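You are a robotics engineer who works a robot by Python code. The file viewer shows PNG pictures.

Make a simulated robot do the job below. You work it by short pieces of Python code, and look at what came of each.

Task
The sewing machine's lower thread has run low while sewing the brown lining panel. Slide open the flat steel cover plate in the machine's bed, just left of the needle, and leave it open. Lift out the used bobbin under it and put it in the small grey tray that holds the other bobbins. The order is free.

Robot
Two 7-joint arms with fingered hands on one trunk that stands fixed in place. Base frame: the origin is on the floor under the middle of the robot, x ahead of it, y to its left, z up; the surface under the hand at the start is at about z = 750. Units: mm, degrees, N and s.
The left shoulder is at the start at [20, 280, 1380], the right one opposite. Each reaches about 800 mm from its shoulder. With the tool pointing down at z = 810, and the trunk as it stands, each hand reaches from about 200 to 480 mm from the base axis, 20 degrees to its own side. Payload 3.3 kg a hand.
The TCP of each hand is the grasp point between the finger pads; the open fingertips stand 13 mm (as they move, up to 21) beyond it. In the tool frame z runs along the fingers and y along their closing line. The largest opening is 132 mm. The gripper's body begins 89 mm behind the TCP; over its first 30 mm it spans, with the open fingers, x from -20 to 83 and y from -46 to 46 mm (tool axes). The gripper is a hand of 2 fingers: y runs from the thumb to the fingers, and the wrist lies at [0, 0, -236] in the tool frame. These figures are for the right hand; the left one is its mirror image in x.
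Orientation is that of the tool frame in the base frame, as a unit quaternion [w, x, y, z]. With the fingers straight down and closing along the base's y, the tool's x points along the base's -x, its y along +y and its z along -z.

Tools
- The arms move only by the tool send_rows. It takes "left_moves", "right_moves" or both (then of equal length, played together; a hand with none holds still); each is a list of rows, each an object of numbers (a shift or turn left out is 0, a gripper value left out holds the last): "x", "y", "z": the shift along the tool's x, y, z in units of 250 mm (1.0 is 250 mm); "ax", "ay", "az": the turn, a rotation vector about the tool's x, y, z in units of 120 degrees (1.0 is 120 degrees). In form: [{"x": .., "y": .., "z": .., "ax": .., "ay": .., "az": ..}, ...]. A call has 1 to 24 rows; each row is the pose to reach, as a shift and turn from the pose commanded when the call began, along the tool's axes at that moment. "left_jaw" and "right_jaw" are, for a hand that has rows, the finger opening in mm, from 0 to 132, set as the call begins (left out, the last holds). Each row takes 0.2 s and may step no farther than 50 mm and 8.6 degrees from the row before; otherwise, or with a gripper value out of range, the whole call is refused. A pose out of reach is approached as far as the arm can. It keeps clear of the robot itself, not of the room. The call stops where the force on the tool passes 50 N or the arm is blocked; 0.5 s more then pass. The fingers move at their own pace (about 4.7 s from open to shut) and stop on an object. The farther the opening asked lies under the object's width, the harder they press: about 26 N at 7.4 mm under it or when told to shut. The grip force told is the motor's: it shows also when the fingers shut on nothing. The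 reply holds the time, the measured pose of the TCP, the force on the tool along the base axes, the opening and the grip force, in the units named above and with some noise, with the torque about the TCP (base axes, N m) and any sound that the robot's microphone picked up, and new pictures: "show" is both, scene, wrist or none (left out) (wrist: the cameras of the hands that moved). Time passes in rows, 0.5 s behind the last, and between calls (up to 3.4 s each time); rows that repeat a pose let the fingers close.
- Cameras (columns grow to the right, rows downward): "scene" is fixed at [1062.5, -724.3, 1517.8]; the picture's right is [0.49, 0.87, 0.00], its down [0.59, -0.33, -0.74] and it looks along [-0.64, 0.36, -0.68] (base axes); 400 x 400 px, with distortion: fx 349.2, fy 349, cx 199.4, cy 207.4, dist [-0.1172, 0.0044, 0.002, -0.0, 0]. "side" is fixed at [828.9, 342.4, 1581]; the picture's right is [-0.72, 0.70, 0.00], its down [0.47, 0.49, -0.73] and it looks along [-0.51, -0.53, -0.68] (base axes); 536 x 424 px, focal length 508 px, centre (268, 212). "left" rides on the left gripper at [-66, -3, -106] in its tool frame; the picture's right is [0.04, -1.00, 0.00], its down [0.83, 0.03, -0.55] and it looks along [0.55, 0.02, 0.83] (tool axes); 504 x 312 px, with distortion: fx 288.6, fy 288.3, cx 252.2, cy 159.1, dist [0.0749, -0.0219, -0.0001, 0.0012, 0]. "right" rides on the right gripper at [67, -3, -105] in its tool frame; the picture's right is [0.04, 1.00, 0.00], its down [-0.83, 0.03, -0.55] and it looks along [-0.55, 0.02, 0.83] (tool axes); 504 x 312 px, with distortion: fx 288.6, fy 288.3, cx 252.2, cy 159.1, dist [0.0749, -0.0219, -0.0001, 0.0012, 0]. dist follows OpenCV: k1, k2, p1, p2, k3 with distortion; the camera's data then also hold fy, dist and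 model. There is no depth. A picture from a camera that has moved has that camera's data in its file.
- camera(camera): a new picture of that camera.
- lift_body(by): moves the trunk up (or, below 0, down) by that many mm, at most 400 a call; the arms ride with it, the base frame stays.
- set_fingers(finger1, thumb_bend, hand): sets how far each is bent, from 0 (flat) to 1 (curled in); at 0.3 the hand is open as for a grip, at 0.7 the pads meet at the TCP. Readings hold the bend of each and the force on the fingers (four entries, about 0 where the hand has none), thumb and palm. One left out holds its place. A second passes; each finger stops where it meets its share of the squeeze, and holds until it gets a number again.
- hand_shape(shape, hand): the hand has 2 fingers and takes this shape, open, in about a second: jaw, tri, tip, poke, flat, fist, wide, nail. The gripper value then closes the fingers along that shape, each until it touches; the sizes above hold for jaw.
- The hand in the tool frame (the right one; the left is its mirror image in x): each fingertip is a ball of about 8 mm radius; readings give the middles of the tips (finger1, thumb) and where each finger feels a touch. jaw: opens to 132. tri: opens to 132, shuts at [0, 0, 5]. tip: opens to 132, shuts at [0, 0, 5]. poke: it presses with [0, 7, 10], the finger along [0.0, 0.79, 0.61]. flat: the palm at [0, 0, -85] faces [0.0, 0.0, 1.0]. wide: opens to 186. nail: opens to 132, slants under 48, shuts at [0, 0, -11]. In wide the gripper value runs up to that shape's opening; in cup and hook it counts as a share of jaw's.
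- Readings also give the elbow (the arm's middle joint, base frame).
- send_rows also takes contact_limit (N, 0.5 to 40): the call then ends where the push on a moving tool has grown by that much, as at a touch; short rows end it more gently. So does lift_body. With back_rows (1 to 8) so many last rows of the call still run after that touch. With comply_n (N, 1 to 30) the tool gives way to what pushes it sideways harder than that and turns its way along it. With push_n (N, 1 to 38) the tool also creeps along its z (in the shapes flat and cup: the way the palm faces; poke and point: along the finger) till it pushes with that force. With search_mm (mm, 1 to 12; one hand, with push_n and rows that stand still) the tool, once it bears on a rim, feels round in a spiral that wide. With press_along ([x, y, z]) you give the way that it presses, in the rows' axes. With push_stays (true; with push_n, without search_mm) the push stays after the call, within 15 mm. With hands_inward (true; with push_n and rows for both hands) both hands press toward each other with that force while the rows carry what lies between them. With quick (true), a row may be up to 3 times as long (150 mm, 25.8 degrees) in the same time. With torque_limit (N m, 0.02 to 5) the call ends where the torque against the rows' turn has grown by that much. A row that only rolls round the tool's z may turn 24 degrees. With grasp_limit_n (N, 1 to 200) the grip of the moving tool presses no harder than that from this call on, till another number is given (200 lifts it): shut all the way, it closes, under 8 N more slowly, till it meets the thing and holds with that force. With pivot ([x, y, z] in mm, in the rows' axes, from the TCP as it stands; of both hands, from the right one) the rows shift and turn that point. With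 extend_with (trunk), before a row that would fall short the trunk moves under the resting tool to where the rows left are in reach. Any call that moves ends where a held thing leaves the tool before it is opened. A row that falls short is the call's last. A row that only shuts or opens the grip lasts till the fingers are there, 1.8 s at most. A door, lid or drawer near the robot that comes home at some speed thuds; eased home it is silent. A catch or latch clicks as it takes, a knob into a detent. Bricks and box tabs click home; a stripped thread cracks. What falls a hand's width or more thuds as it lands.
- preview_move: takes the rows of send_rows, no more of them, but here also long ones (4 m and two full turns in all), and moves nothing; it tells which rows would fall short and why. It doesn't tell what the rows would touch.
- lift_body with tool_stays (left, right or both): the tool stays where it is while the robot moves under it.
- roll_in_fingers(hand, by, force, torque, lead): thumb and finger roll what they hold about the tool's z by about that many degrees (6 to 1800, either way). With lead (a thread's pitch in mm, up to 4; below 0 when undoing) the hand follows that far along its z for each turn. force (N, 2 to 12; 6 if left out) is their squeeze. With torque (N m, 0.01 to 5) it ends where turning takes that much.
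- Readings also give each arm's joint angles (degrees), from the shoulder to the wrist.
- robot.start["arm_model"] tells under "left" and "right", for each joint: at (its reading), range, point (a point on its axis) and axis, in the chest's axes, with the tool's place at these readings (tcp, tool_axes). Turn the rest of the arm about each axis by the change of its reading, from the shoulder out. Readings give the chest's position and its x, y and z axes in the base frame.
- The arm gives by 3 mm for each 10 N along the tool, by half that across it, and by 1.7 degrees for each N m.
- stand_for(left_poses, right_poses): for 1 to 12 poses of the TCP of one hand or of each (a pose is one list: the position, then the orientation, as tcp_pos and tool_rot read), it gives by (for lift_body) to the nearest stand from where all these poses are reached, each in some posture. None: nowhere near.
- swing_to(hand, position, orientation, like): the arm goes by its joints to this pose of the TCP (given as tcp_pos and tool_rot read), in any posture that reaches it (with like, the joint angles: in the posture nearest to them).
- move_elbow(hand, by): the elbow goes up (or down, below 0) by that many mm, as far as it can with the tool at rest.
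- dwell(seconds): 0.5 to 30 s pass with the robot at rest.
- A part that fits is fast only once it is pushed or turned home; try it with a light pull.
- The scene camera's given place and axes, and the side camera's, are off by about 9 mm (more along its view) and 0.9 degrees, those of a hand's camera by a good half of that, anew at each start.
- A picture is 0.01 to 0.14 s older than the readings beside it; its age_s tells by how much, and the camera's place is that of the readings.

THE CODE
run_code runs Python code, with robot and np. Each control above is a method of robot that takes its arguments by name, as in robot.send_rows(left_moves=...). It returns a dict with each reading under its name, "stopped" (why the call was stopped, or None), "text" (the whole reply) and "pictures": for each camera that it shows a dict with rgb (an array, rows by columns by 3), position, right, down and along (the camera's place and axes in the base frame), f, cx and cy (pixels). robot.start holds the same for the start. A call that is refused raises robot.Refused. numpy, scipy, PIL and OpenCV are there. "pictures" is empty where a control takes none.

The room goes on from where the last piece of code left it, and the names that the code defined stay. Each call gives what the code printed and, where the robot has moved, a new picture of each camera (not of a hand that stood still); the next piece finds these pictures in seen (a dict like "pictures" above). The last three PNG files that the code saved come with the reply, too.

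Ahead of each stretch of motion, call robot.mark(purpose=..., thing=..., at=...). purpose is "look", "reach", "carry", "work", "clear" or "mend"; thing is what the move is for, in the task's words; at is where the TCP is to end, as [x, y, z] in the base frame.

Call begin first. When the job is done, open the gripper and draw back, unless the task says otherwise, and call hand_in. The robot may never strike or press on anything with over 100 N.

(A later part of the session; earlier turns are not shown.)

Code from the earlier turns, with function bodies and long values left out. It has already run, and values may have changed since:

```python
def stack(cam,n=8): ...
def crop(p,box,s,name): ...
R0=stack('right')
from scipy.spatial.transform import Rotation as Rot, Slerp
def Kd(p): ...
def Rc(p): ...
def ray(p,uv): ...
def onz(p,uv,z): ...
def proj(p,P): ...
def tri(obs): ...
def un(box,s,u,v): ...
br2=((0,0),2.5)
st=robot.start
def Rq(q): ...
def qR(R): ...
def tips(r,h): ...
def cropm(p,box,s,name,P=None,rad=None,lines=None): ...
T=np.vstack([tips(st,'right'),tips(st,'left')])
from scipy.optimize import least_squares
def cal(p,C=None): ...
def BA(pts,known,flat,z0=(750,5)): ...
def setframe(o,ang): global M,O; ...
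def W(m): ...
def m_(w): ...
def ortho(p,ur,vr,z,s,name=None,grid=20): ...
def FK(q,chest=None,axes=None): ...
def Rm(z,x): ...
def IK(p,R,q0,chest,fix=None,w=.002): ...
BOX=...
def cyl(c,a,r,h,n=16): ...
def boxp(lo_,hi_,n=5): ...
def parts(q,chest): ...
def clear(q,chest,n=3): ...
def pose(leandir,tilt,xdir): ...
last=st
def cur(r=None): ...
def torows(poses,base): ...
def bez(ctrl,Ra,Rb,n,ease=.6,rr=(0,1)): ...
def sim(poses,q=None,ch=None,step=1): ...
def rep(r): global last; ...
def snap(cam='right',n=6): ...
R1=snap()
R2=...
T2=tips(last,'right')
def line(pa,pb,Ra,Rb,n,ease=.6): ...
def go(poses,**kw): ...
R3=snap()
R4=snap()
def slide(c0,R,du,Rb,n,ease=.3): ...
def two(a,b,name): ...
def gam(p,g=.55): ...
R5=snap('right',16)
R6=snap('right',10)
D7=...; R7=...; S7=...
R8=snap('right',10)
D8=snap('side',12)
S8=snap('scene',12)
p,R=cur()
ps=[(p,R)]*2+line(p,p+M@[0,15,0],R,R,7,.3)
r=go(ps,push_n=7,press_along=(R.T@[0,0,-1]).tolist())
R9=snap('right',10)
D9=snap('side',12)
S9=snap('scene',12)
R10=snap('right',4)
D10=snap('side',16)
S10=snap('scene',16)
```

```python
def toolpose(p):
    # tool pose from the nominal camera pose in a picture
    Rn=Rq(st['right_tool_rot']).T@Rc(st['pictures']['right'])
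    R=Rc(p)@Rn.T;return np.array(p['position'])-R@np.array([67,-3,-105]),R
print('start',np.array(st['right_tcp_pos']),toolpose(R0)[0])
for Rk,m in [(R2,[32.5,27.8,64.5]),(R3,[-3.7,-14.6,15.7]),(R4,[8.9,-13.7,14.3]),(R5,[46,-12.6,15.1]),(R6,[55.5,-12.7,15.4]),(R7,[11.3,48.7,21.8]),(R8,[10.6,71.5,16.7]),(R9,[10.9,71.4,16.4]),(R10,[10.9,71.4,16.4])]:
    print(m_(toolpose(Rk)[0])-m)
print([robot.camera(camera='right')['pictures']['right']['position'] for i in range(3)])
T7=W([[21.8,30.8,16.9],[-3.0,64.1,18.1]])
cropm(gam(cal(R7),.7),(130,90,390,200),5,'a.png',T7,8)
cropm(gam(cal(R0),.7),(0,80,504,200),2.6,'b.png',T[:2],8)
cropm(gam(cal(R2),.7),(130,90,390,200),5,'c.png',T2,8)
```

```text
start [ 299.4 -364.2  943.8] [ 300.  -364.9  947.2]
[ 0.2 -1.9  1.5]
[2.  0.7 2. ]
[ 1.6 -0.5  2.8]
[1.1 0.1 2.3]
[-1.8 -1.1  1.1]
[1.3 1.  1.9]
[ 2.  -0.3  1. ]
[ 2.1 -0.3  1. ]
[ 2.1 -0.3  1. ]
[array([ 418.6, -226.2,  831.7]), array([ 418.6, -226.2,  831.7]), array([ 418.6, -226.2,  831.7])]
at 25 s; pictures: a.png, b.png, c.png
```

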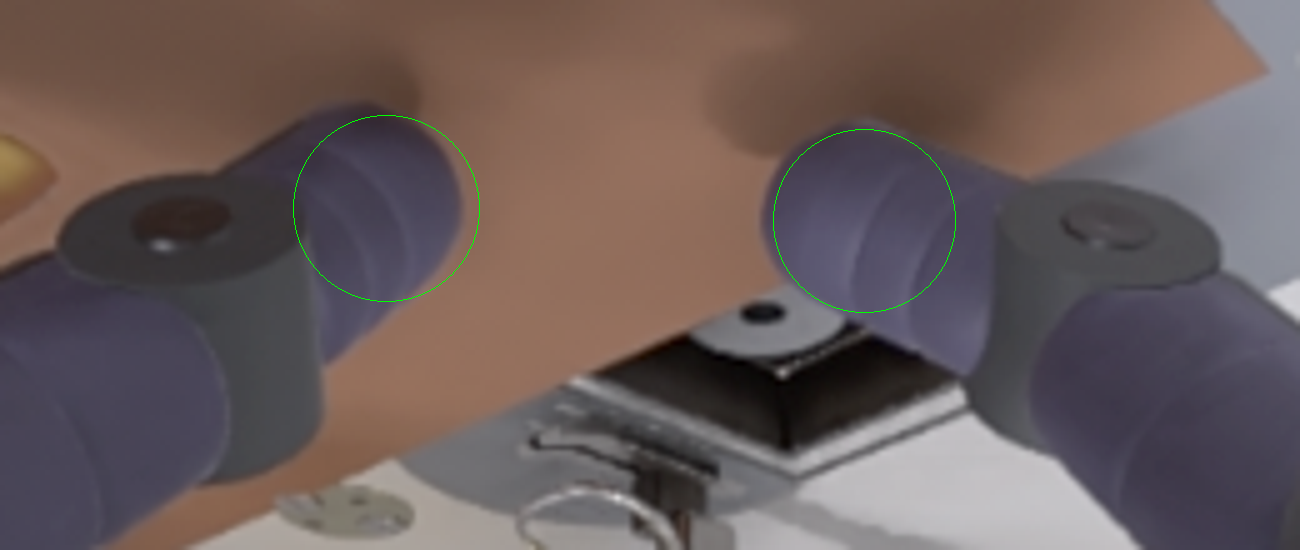

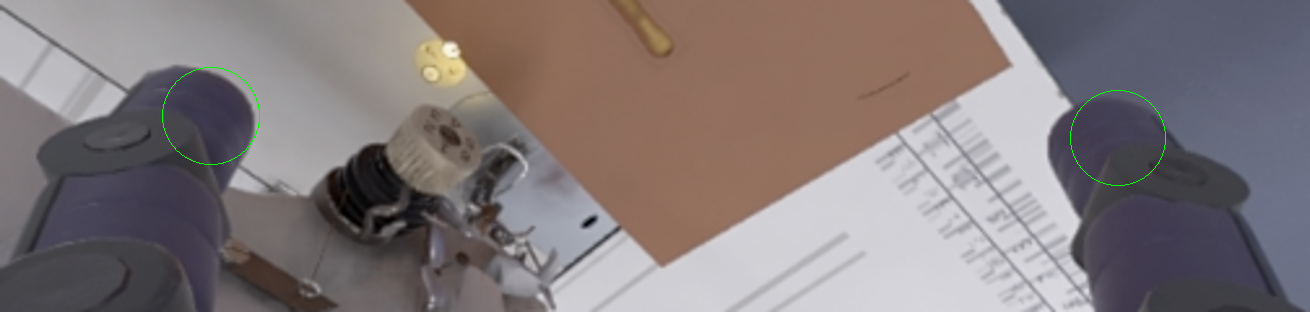

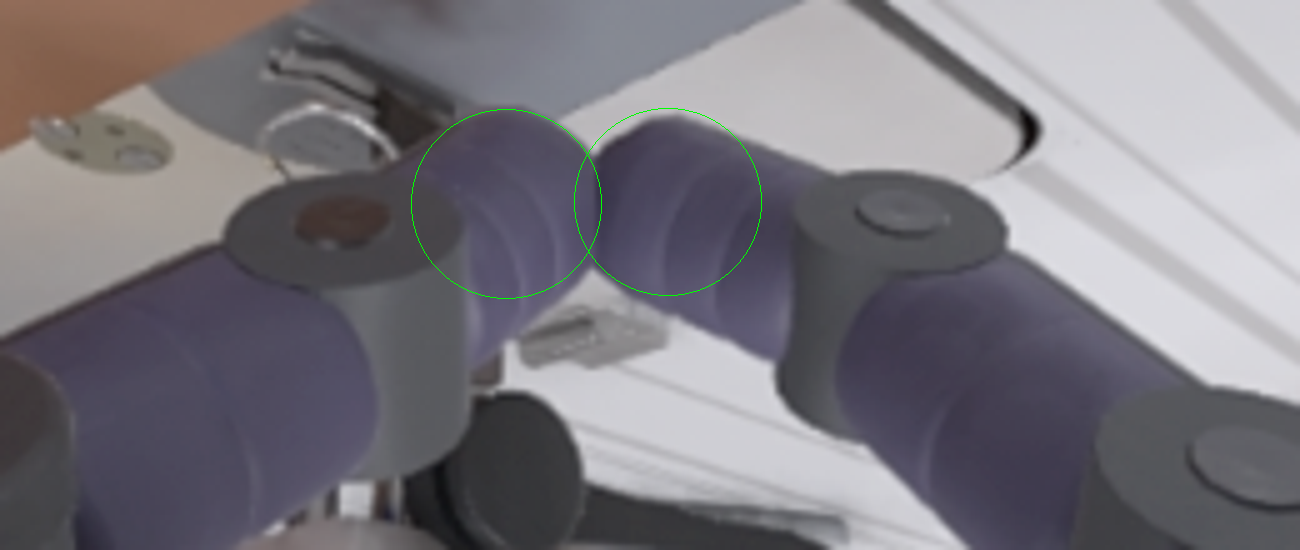

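```python
# fingertips in the hand camera's own frame (from their outlines), and a machine-fixed set of landmarks
cR=cal(R7)
def camray(uv):
    o,v=ray(cR,uv);return v@Rc(cR)
Tc=[]
for uv,Tw in zip([un((130,90),5,856,215),un((130,90),5,367,200)],T7):
    Tc.append(camray(uv)*(np.linalg.norm(Tw-cR['position'])+2.7))
Tc=np.array(Tc);print('tips in cam',Tc,np.linalg.norm(Tc[0]-Tc[1]))
LM={'brass':[-99.4,11.2,1.8],'nick':[50.3,-2.2,1.7],'pcb':[61.9,-32.3,1.7],'pcf':[61.9,27.8,1.7],'bob':[-20.6,-2.3,-4.2],'lever':[-23.4,-14.2,66.3]}
def register(p,obs,quiet=False):
    c=cal(p)
    def mk(x):
        q=dict(c);Rr=Rot.from_rotvec(np.radians(x[3:])).as_matrix();q['position']=c['position']+x[:3];q['right'],q['down'],q['along']=(Rr@Rc(c)).T;return q
    def res(x): return np.r_[x[:3]/1.5,x[3:]/.35,np.concatenate([(proj(mk(x),W(LM[k]))[0]-uv)/.5 for k,uv in obs.items()])]
    s=least_squares(res,np.zeros(6))
    if not quiet: print('shift',s.x[:3]@M,s.x[3:].round(2).tolist(),'res px',s.fun[6:]*.5)
    return mk(s.x)
U=lambda u,v:un(*br2,u,v)
G7=register(R7,{'brass':U(497,481),'nick':U(995,260),'pcb':U(1132,298),'pcf':U(966,134),'bob':U(706,382),'lever':U(749,690)})
G9=register(R9,{'brass':U(554,518),'nick':U(1062,338),'pcb':U(1188,370),'pcf':U(1047,241),'bob':U(766,433),'lever':U(811,732)})
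G2=register(R2,{'brass':U(376,296),'lever':U(586,462)})
def vtips(G): return m_(G['position']+Tc@Rc(G).T)
print(vtips(G7),vtips(G9))
for uv in [(425,585),(445,579),(640,597)]: print('face bottom',m_(onz(G2,U(*uv),750.3+97)))
for uv in [(440,515),(470,487),(613,510)]: print('block',m_(onz(G2,U(*uv),750.3+80)))
for a,b in [((470,487),(590,728)),((613,510),(780,741))]:
    P,e=tri([(G2,U(*a)),(G7,U(*b))]);print(m_(P),e)
P,e=tri([(G7,U(628,506)),(cal(R5),U(171,422))]);print('needle',m_(P),e)
P,e=tri([(G7,U(586,488)),(cal(R5),U(107,385))]);print('guard',m_(P),e)
Ls=[]
for z,u,v in [(97,-24,18),(125,-17,20),(160,-12.6,22),(224,-8,24)]:
    Ls.append(W([[u,-42,z],[u,v,z],[u-40,v,z]]))
cropm(cal(R1),(0,0,504,312),2.5,'a.png',None,None,Ls);cropm(G2,(0,0,504,312),2.5,'b.png',None,None,Ls)
pk=[W([[5,-27.8,0],[-41,-27.8,0],[-41,23.2,0],[5,23.2,0]]),W([[5,-27.8,-13.5],[-41,-27.8,-13.5],[-41,23.2,-13.5]]),W([[5,-32.3,1.7],[-45,-32.3,1.7],[-45,27.8,1.7]]),W([[-20.6+10.5*np.cos(t),-2.3+10.5*np.sin(t),-4.2] for t in np.linspace(0,6.3,40)])]
cropm(gam(G7),(230,130,350,205),10,'c.png',None,None,pk)
```

```text
tips in cam [[ 21.7 -11.9 129.4]
 [-21.5 -12.9 126.6]] 43.34602215186407
shift [-0.1 -1.5 -0.1] [-0.12, -0.13, -0.02] res px [-0.1 -0.1 -1.6  0.5  0.6 -0.1  0.7 -0.3  0.4  0.4  0.1 -0.3]
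shift [ 0.1 -1.  -0.7] [-0.23, 0.26, 0.08] res px [-0.3 -0.8 -2.1  0.8  0.4  0.6  0.5 -0.9  0.1 -0.1  1.4  0.3]
shift [-0.3  0.  -0.1] [0.0, -0.06, 0.0] res px [ 0.1 -0.  -0.1  0. ]
[[20.  28.  15.1]
 [-5.6 63.  16.2]] [[20.2 50.1  8.3]
 [-5.3 85.   9.7]]
face bottom [-47.8  12.4  97. ]
face bottom [-34.  16.  97.]
face bottom [-26.6 -38.3  97. ]
block [-49.6   9.5  80. ]
block [-19.6  21.6  80. ]
block [-12.8 -13.7  80. ]
[-52.    3.3  72.4] [2.8, 2.8]
[-30.4 -31.4  74.7] [0.0, 0.0]
needle [-55.   -5.4  18.1] [0.2, 0.2]
guard [-61.3   4.6  13.3] [0.6, 0.6]
at 25 s; pictures: a.png, b.png, c.png
```

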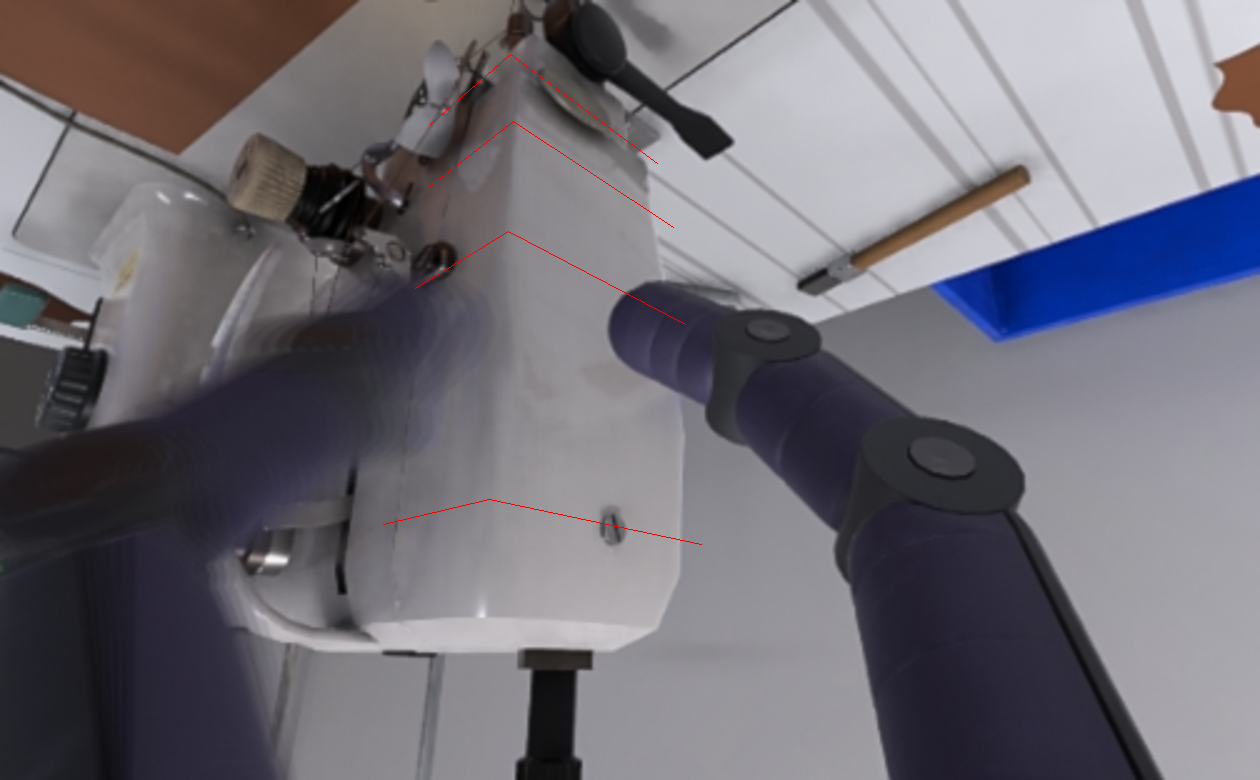

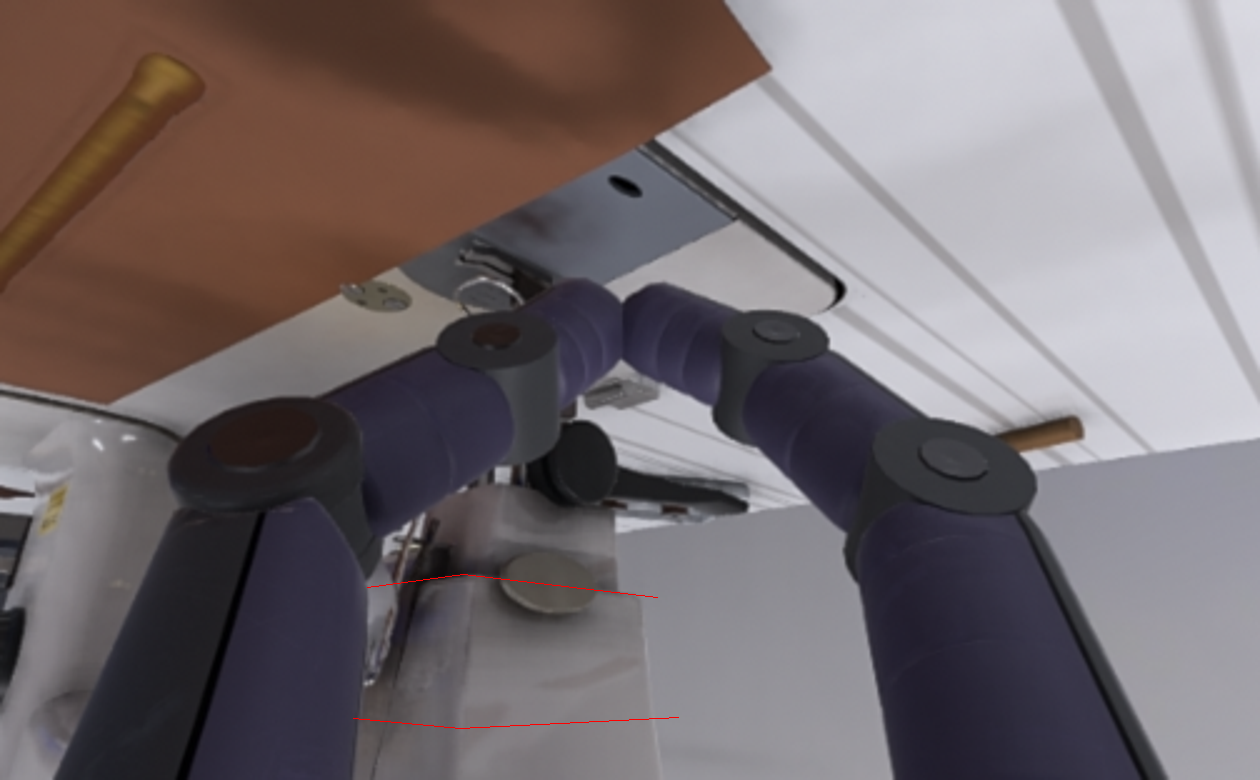

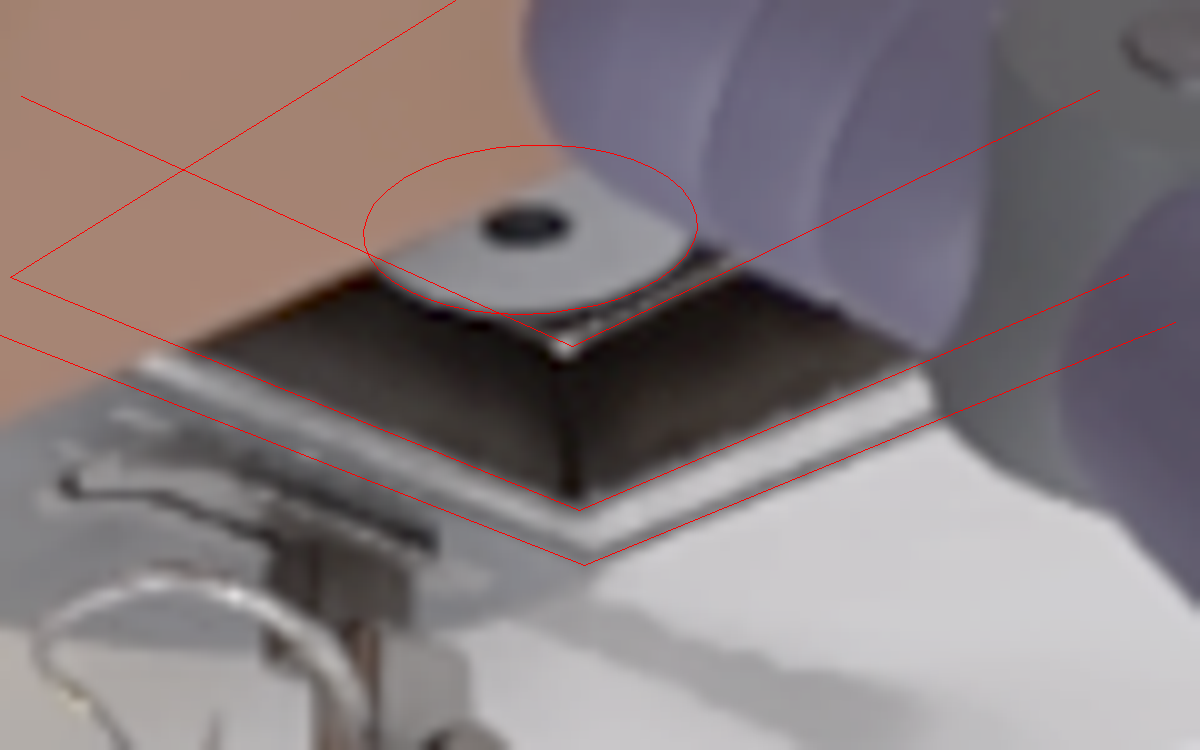

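```python
BOX['headlow']=([-110,-42,92],[-21,19,115]);BOX['headmid']=([-110,-42,115],[-14,21,150]);BOX['block']=([-70,-32,72],[-30,12,92]);BOX['lever']=([-35,-85,54],[-22,-2,78])
RG=pose(39,26,39)
p,R=cur()
tl=np.array([-.4,-.2,4.9])
drag=[(p+M@np.array(d),R) for d in [(0,1,-1.2),(0,3.5,-1.5),(0,6,-1.5),(0,8.5,-1.5),(0,10,-1.3),(0,10.5,3),(-1,10,10)]]
robot.mark(purpose='work',thing='brown lining panel',at=drag[-1][0].tolist())
r=go(drag)
if r['stopped'] is None:
    grasp=W([-19.2,-1.7,-2.5])-RG@tl
    pre=grasp-14*RG[:,2]+[0,0,7]
    p,R=cur()
    ps=bez([p,p+M@[-3,-25,12],pre-22*RG[:,2],pre],R,RG,9)
    sim(ps+[(grasp,RG)],step=4)
    robot.mark(purpose='reach',thing='used bobbin',at=grasp.tolist())
    r=go(ps,right_jaw=23,grasp_limit_n=8)
    print('aim',m_(pre))
R11=snap('right',8);D11=snap('side',12);S11=snap('scene',12)
crop(gam(R11,.7),(0,0,504,312),2.5,'a.png');ortho(gam(cal(R11)),(-80,90),(-60,60),1.7,6,'b.png',10)
two(cropm(gam(S11,.7),(150,200,220,270),9,None),cropm(gam(D11,.7),(120,170,200,250),8,None),'c.png')
```

```text
t 26.4 stop None | m [10.5 81.5 24.7] F(m) [ 0.1 -0.1  0.1] w 26.3 gf 0.0 ff [0.0, 0.1, 0.1, 0.1, 0.0, 0.1]
  lean dir 37.4 tilt 26.6 tips [[20.7, 64.9, 20.3], [-4.1, 97.1, 21.3]] q [77.3, 12.1, -117.1, 62.3, -80.9, -11.3, 152.7] chest [7.4, -0.2, 1239.1] [(73, 'fing', 'headlow'), (74, 'palm', 'head'), (83, 'flange', 'head')]
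0 [ 9.8 76.3 26.9] [  77.   12. -118.   60.  -80.  -10.  151.] 0.0 [(71, 'palm', 'headmid'), (72, 'fing', 'headlow')]
4 [-1.2 28.9 34.7] [  78.   15. -120.   54.  -77.   -8.  141.] 0.0 [(33, 'palm', 'headmid'), (34, 'fing', 'headlow')]
8 [-12.4   3.6  21.3] [  76.   15. -123.   47.  -72.   -5.  135.] 0.0 [(13, 'fing', 'lever'), (14, 'flange', 'head')]
9 [-17.1  -0.3   1.7] [  73.   13. -124.   41.  -69.   -4.  132.] 0.0 [(11, 'palm', 'headlow'), (15, 'flange', 'head')]
t 29.1 stop None | m [-10.5   4.3  18.9] F(m) [ 0.1  0.4 -0.9] w 23.0 gf 0.0 ff [0.0, 0.1, 0.0, 0.0, 0.0, 0.0]
  lean dir 39.2 tilt 26.2 tips [[-0.3, -12.5, 13.8], [-24.6, 17.2, 14.8]] q [77.1, 15.8, -120.5, 48.7, -73.5, -7.6, 135.5] chest [7.6, -0.5, 1239.1] [(12, 'palm', 'headmid'), (15, 'fing', 'lever'), (16, 'flange', 'head')]
aim [-12.4   3.6  21.3]
at 29 s; pictures: scene, right, side, a.png, b.png, c.png
```

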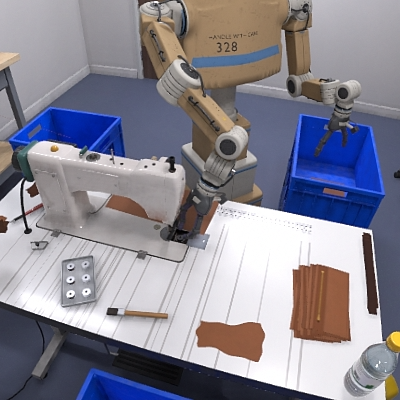

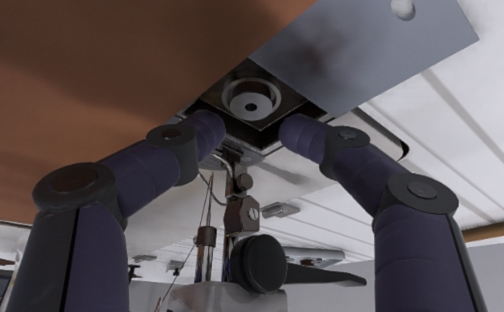

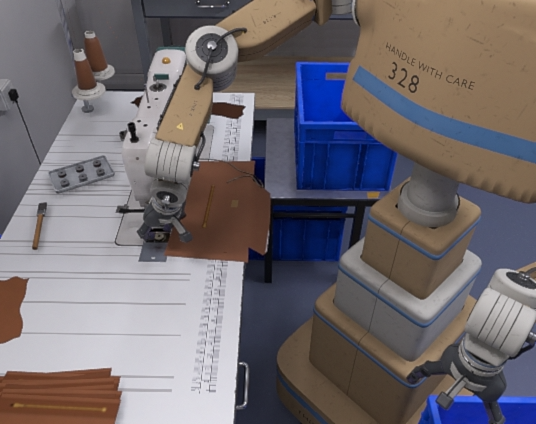

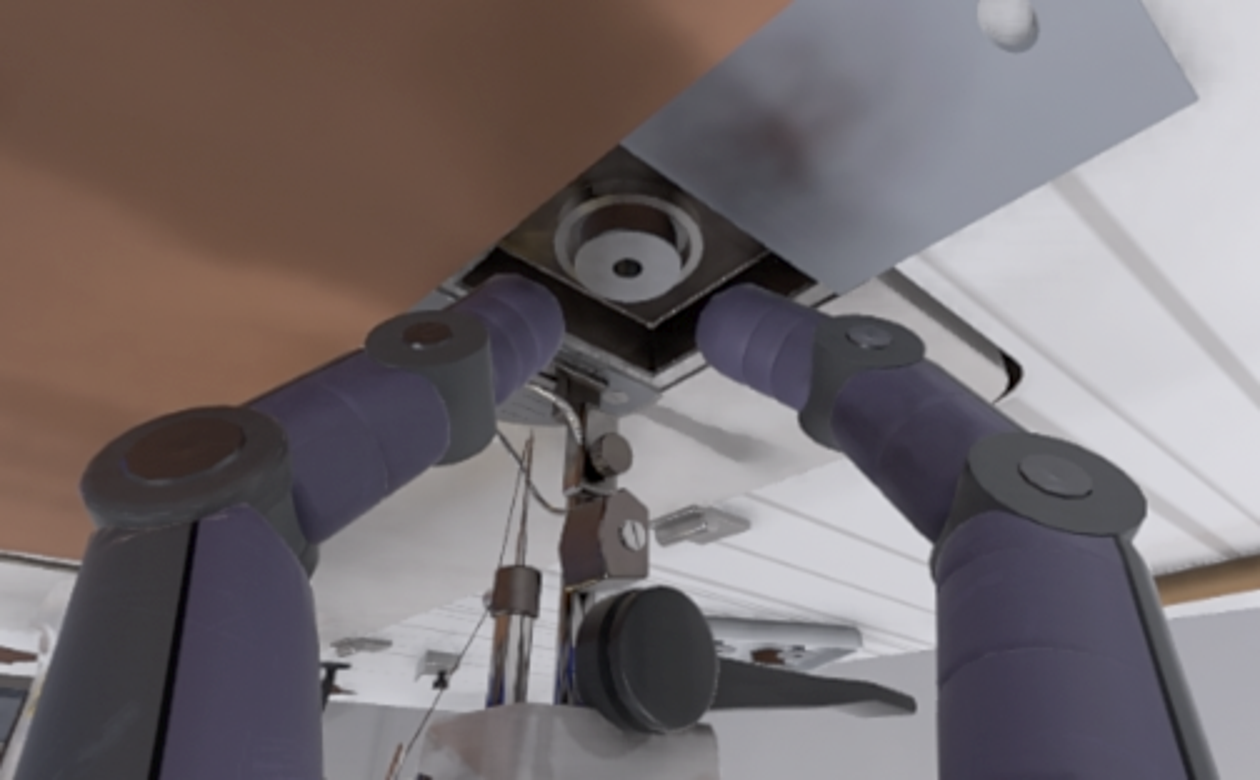

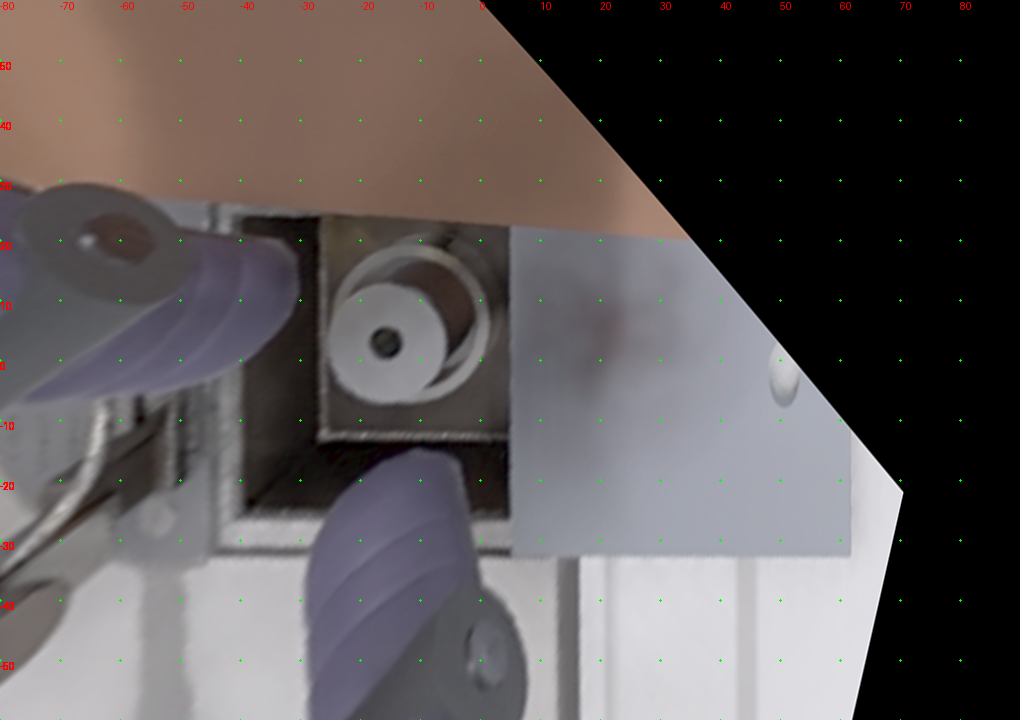

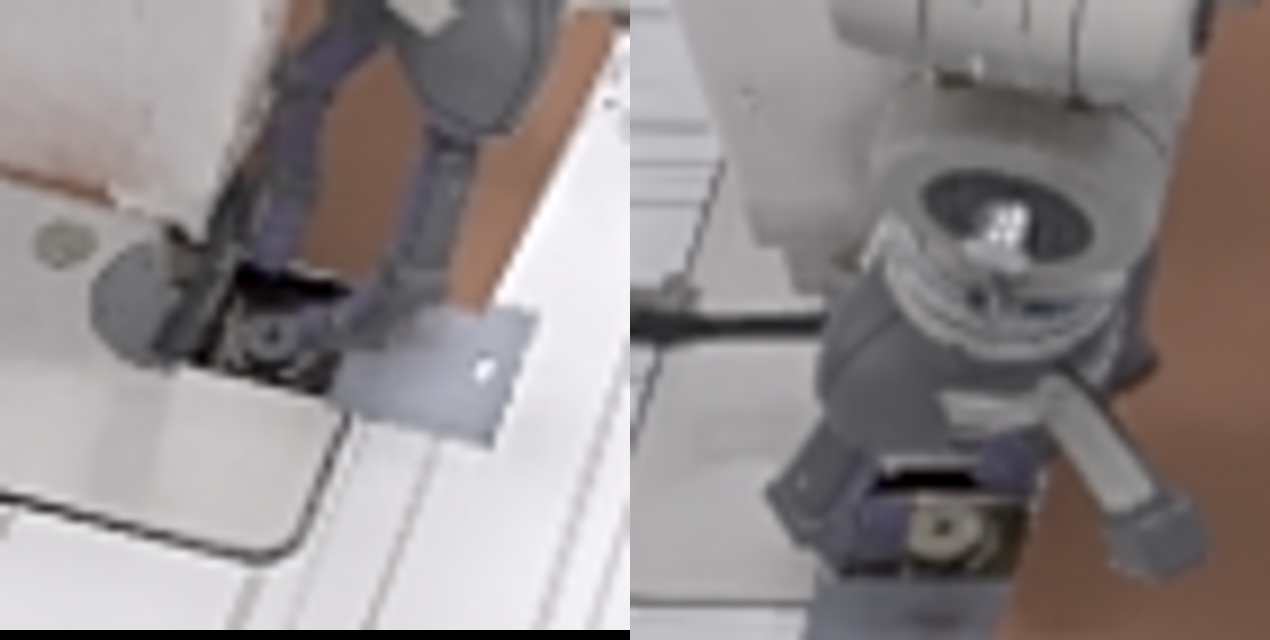

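```python
LM['pcl']=[5,-32.3,1.7];LM['groove']=[-44.6,-32.3,1.7]
G11=register(R11,{'pcb':U(1198,98),'pcl':U(838,294),'bob':U(627,267),'lever':U(668,657),'groove':U(661,392)})
def tipsfrom(G,uvs):
    return np.array([m_(ray(G,uv)[0]+ray(G,uv)[1]*np.linalg.norm(t)) for uv,t in zip(uvs,Tc)])
vt=tipsfrom(G11,[U(743,331),U(519,324)]);print(vt,vt.mean(0),m_(tips(last,'right')).mean(0))
circ=lambda r,z,c=(-20.6,-2.3):W([[c[0]+r*np.cos(t),c[1]+r*np.sin(t),z] for t in np.linspace(0,6.3,40)])
cropm(gam(G11),(175,45,335,165),8,'a.png',W(vt),8,pk+[circ(14.7,-10)])
crop(gam(G11),(200,55,305,135),11,'b.png')
```

```text
shift [ 0.3 -0.5 -0.6] [-0.12, 0.05, -0.07] res px [ 0.5 -0.4 -1.   0.6  1.   0.8  0.1 -0.6 -0.9  0. ]
[[ -4.1 -15.2  13.2]
 [-27.9  16.6  14.2]] [-16.    0.7  13.7] [-12.5   2.3  14.3]
at 29 s; pictures: a.png, b.png
```

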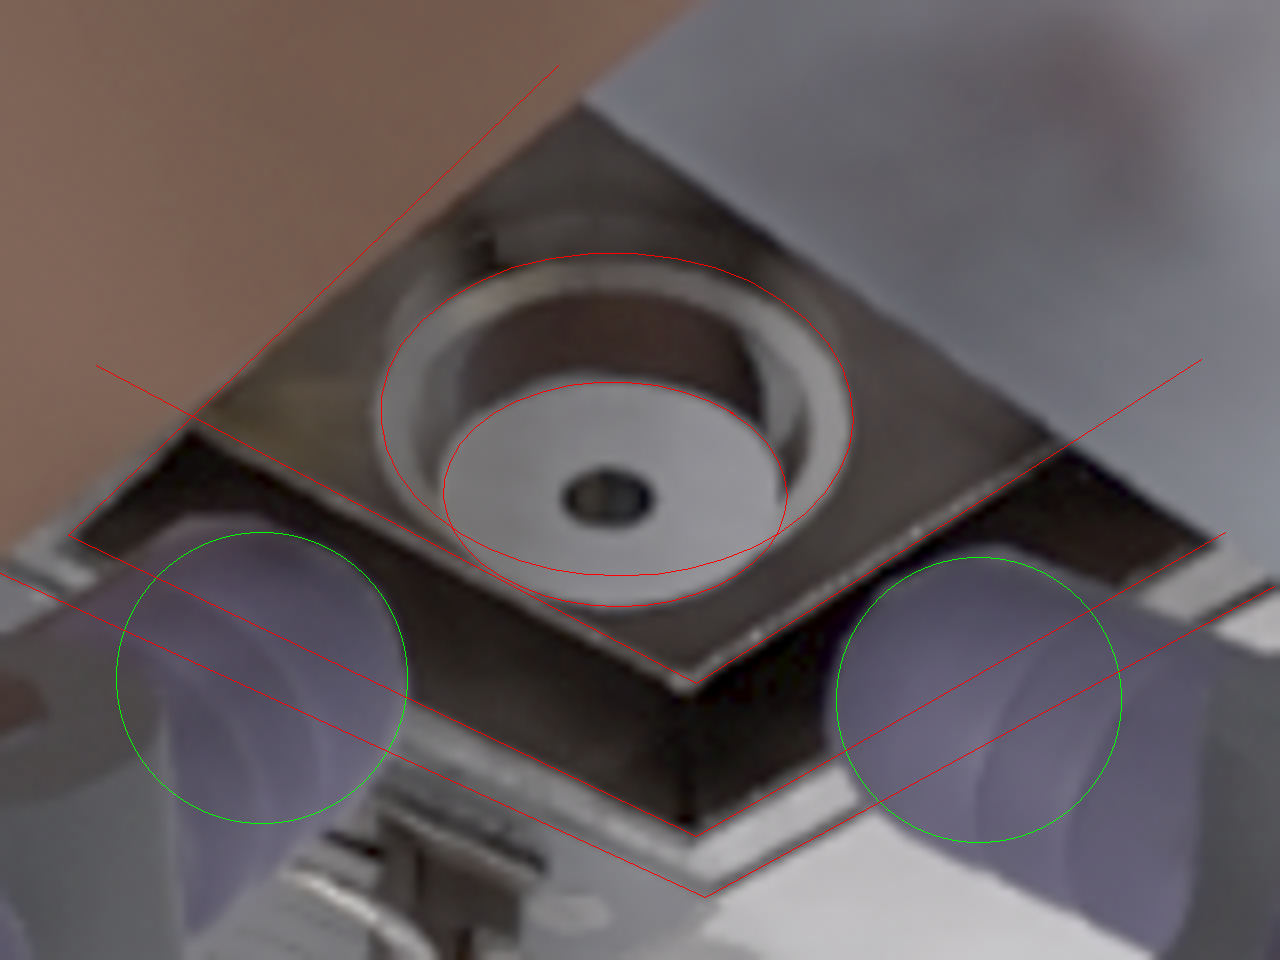

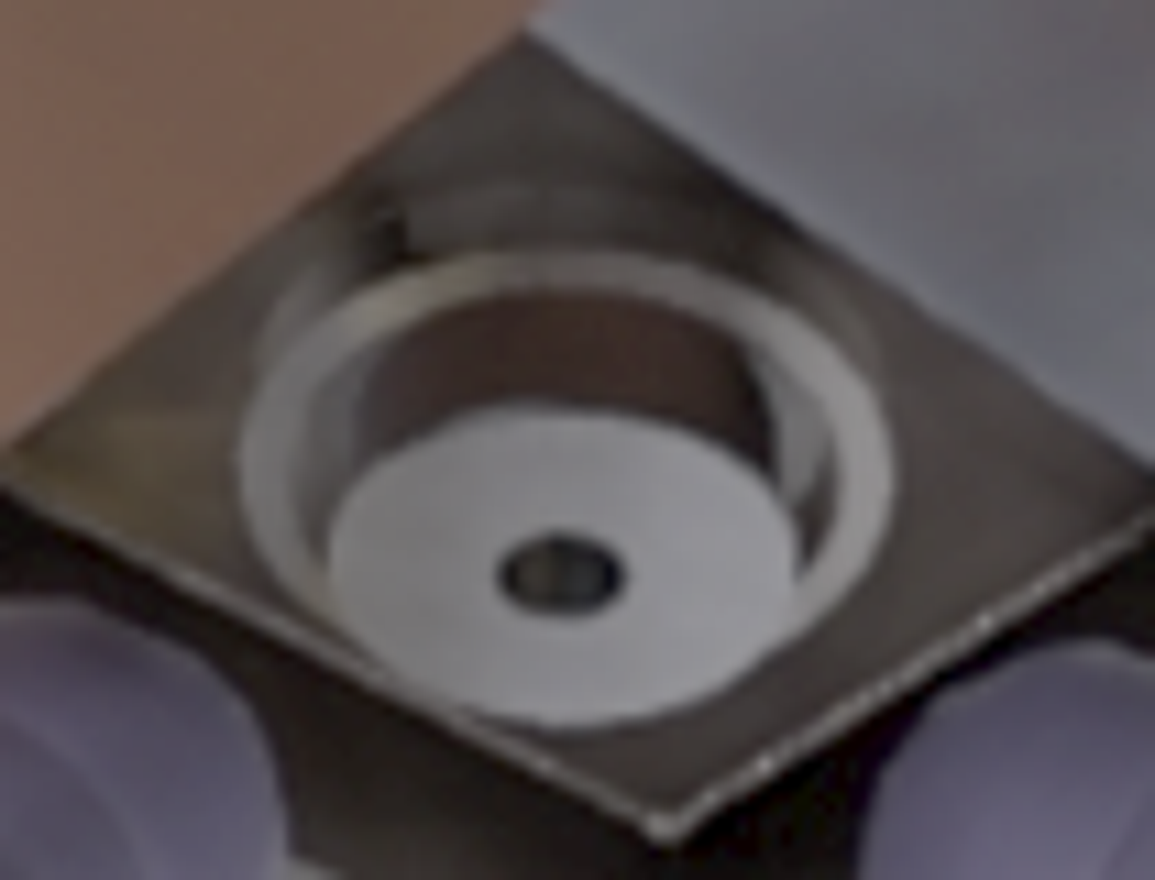

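```python
two(cropm(gam(cal(S11),.7),(165,215,205,255),16,None,W(vt),8,[circ(10.5,-4.2)]),cropm(gam(cal(D11),.7),(135,212,175,252),16,None,W(vt),8,[circ(10.5,-4.2)]),'a.png')
two(cropm(gam(cal(S7),.7),(170,205,210,245),16,None,W(vtips(G7)),8,[circ(10.5,-4.2)]),cropm(gam(cal(D7),.7),(150,222,190,262),16,None,W(vtips(G7)),8,[circ(10.5,-4.2)]),'b.png')
```

```text
at 29 s; pictures: a.png, b.png
```

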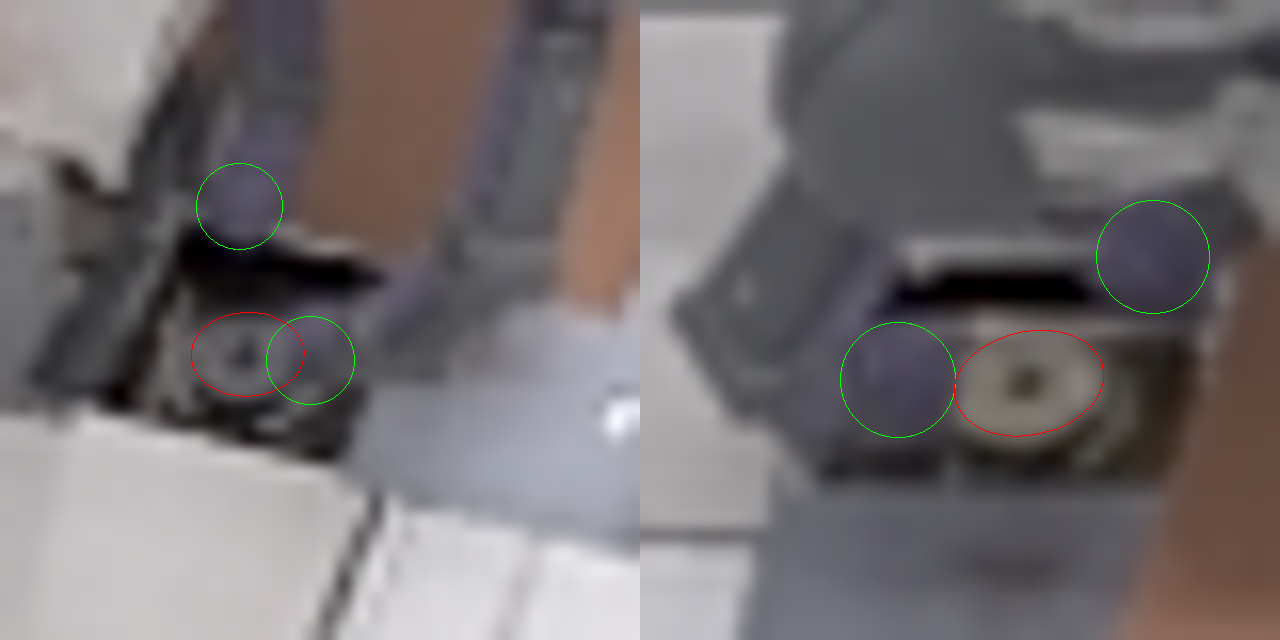

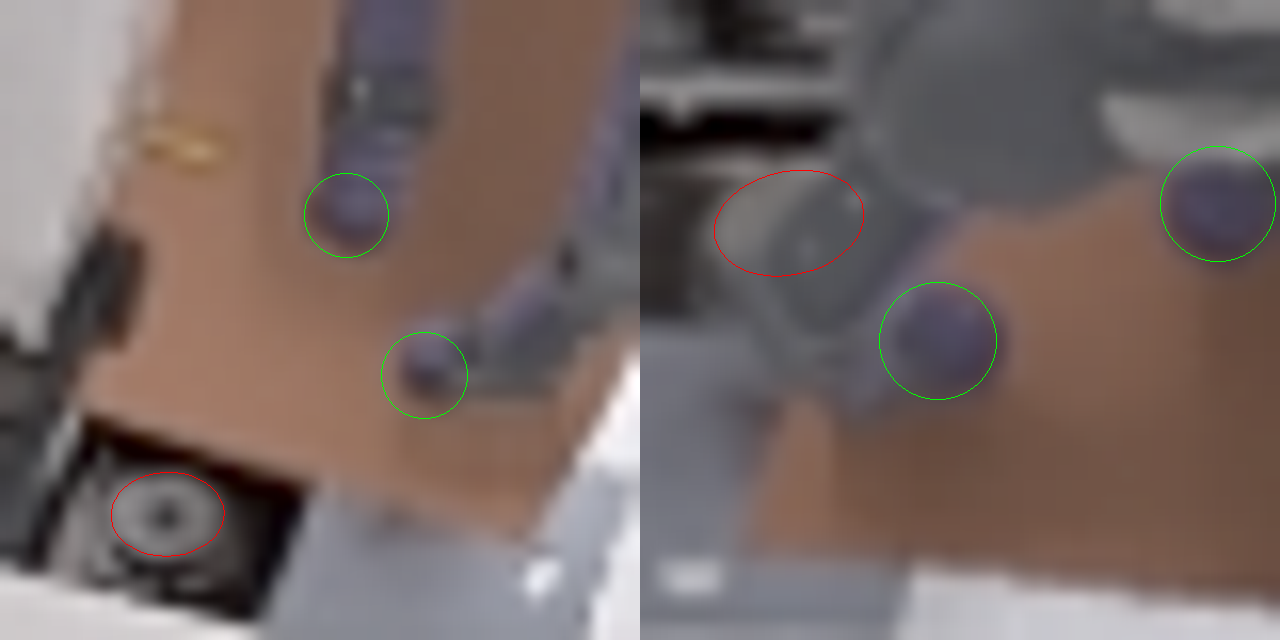

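```python
p,R=cur()
ps=[(p+M@np.array(d),R) for d in [(-1.5,-1.3,-3),(-3.2,-2.8,-6.5),(-4.5,-4,-9.5),(-5,-4.4,-12),(-5,-4.4,-14),(-5,-4.4,-15.5),(-5,-4.4,-16.8),(-5,-4.4,-18)]]
robot.mark(purpose='reach',thing='used bobbin',at=ps[-1][0].tolist())
r=go(ps,contact_limit=3.5)
R12=snap('right',8)
crop(gam(R12,.7),(0,0,504,312),2.5,'a.png');crop(gam(R12),(175,65,335,185),8,'b.png')
```

```text
t 31.2 stop None | m [-17.5  -1.3   3.1] F(m) [-2.  -0.8  3.2] w 22.0 gf 0.0 ff [3.4, 0.0, 0.0, 0.0, 0.0, 0.0]
  lean dir 39.2 tilt 26.2 tips [[-8.3, -17.1, -2.2], [-31.6, 11.6, -1.0]] q [74.5, 14.7, -121.6, 43.7, -70.8, -6.7, 132.9] chest [7.1, -0.7, 1239.1] [(9, 'palm', 'headlow'), (10, 'flange', 'head'), (14, 'fing', 'lever')]
at 31 s; pictures: scene, right, side, a.png, b.png
```

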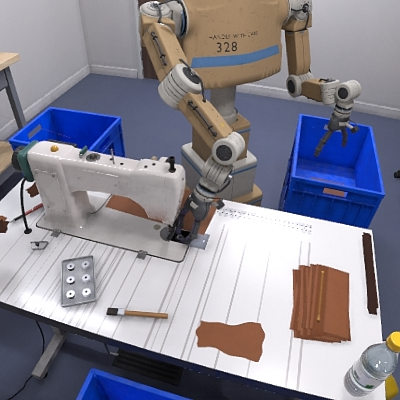

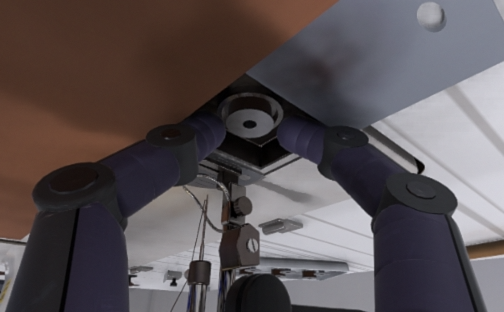

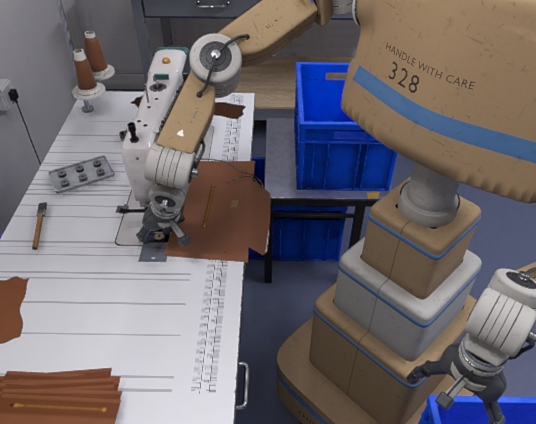

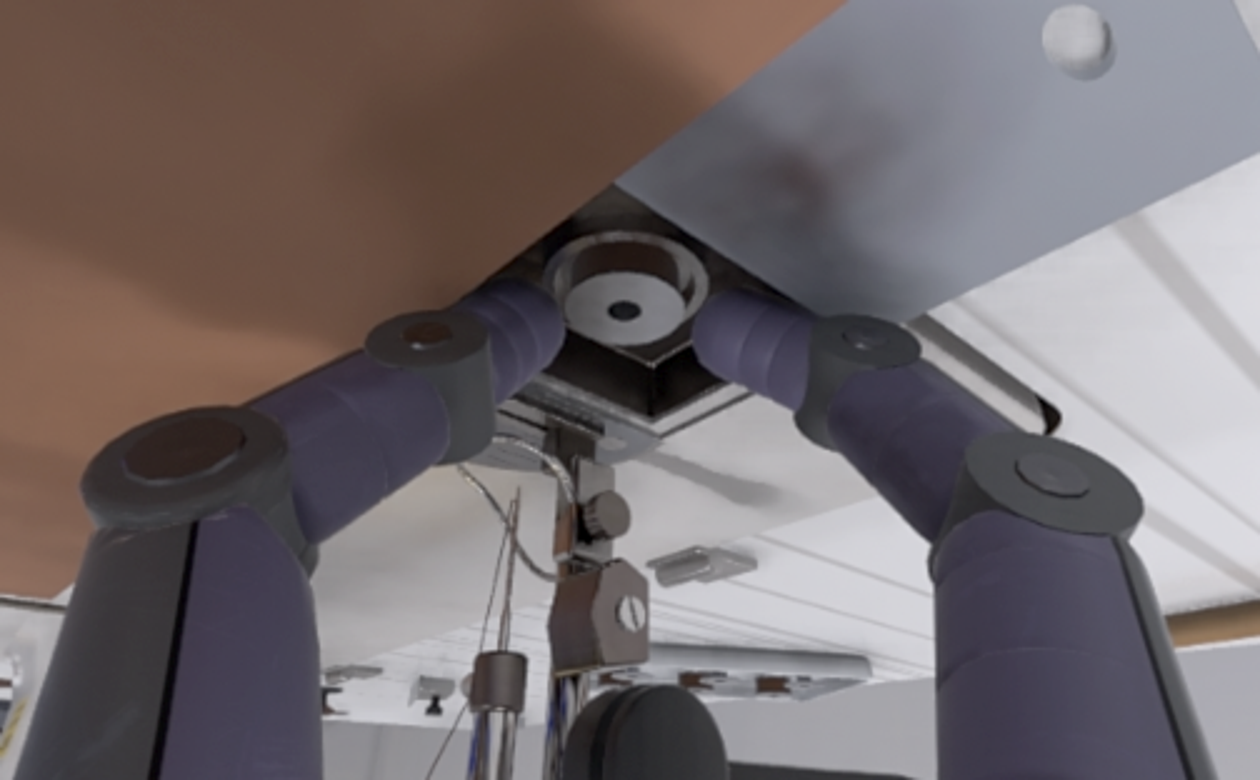

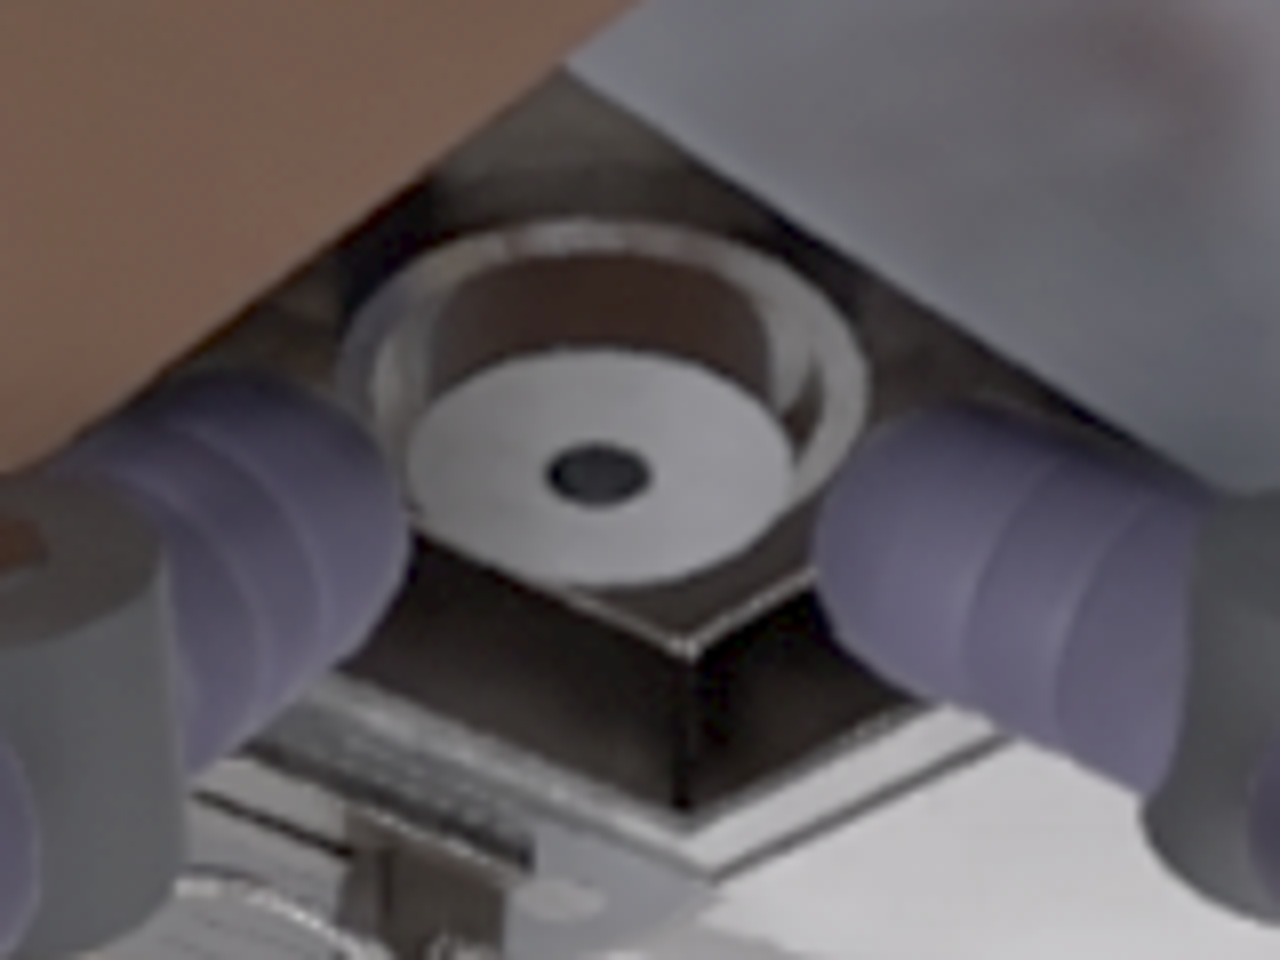

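```python
G12=register(R12,{'nick':U(1079,42),'bob':U(624,310),'groove':U(660,437)})
vt=tipsfrom(G12,[U(737,332),U(519,324)]);print(vt,vt.mean(0),m_(tips(last,'right')).mean(0))
print(last['text'][last['text'].find('right_tcp_pos'):])
D12=snap('side',12);S12=snap('scene',12)
two(cropm(gam(cal(S12),.7),(165,215,205,255),16,None,W(vt),8,[circ(10.5,-4.2)]),cropm(gam(cal(D12),.7),(135,212,175,252),16,None,W(vt),8,[circ(10.5,-4.2)]),'a.png')
```

```text
shift [ 0.1 -0.4 -1. ] [-0.17, 0.04, -0.09] res px [-0.1 -0.1  0.7  0.  -0.6  0.2]
[[-11.4 -20.8  -3.4]
 [-34.5  10.5  -2.5]] [-23.   -5.1  -2.9] [-19.9  -2.7  -1.6]
right_tcp_pos: [437.7, -405.4, 753.4]
right_tool_rot: [0.152, 0.724, 0.651, -0.168]
right_wrist_force: [-0.9, -2.0, 3.2]
right_torque: [-0.02, -0.06, -0.05]
right_grip_width: 22.0
right_gripper_force: 0.0
right_shape: jaw
right_bend: [0.64, 0.64]
right_finger forces: [3.4, 0.0, 0.0, 0.0, 0.0, 0.0]
right_fingertips: [[-0.1, 18.1, 6.0], [-0.7, -18.9, 4.9]]
right_touch: [[5.9, 31.2, -1.3], -]
right_joint angles: [74.5, 14.7, -121.6, 43.7, -70.8, -6.7, 132.9]
right_elbow: [296.0, -330.6, 1145.2]
right joints allow a turn about the tool's z of: [270.0, -320.0]
trunk travel left (down, up): [-520.0, 241.0]
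chest position: [7.1, -0.7, 1239.1]
chest axes: [[0.9998, -0.0001, -0.0187], [0.0001, 1.0, 0.0003], [0.0187, -0.0003, 0.9998]]
at 31 s; pictures: a.png
```

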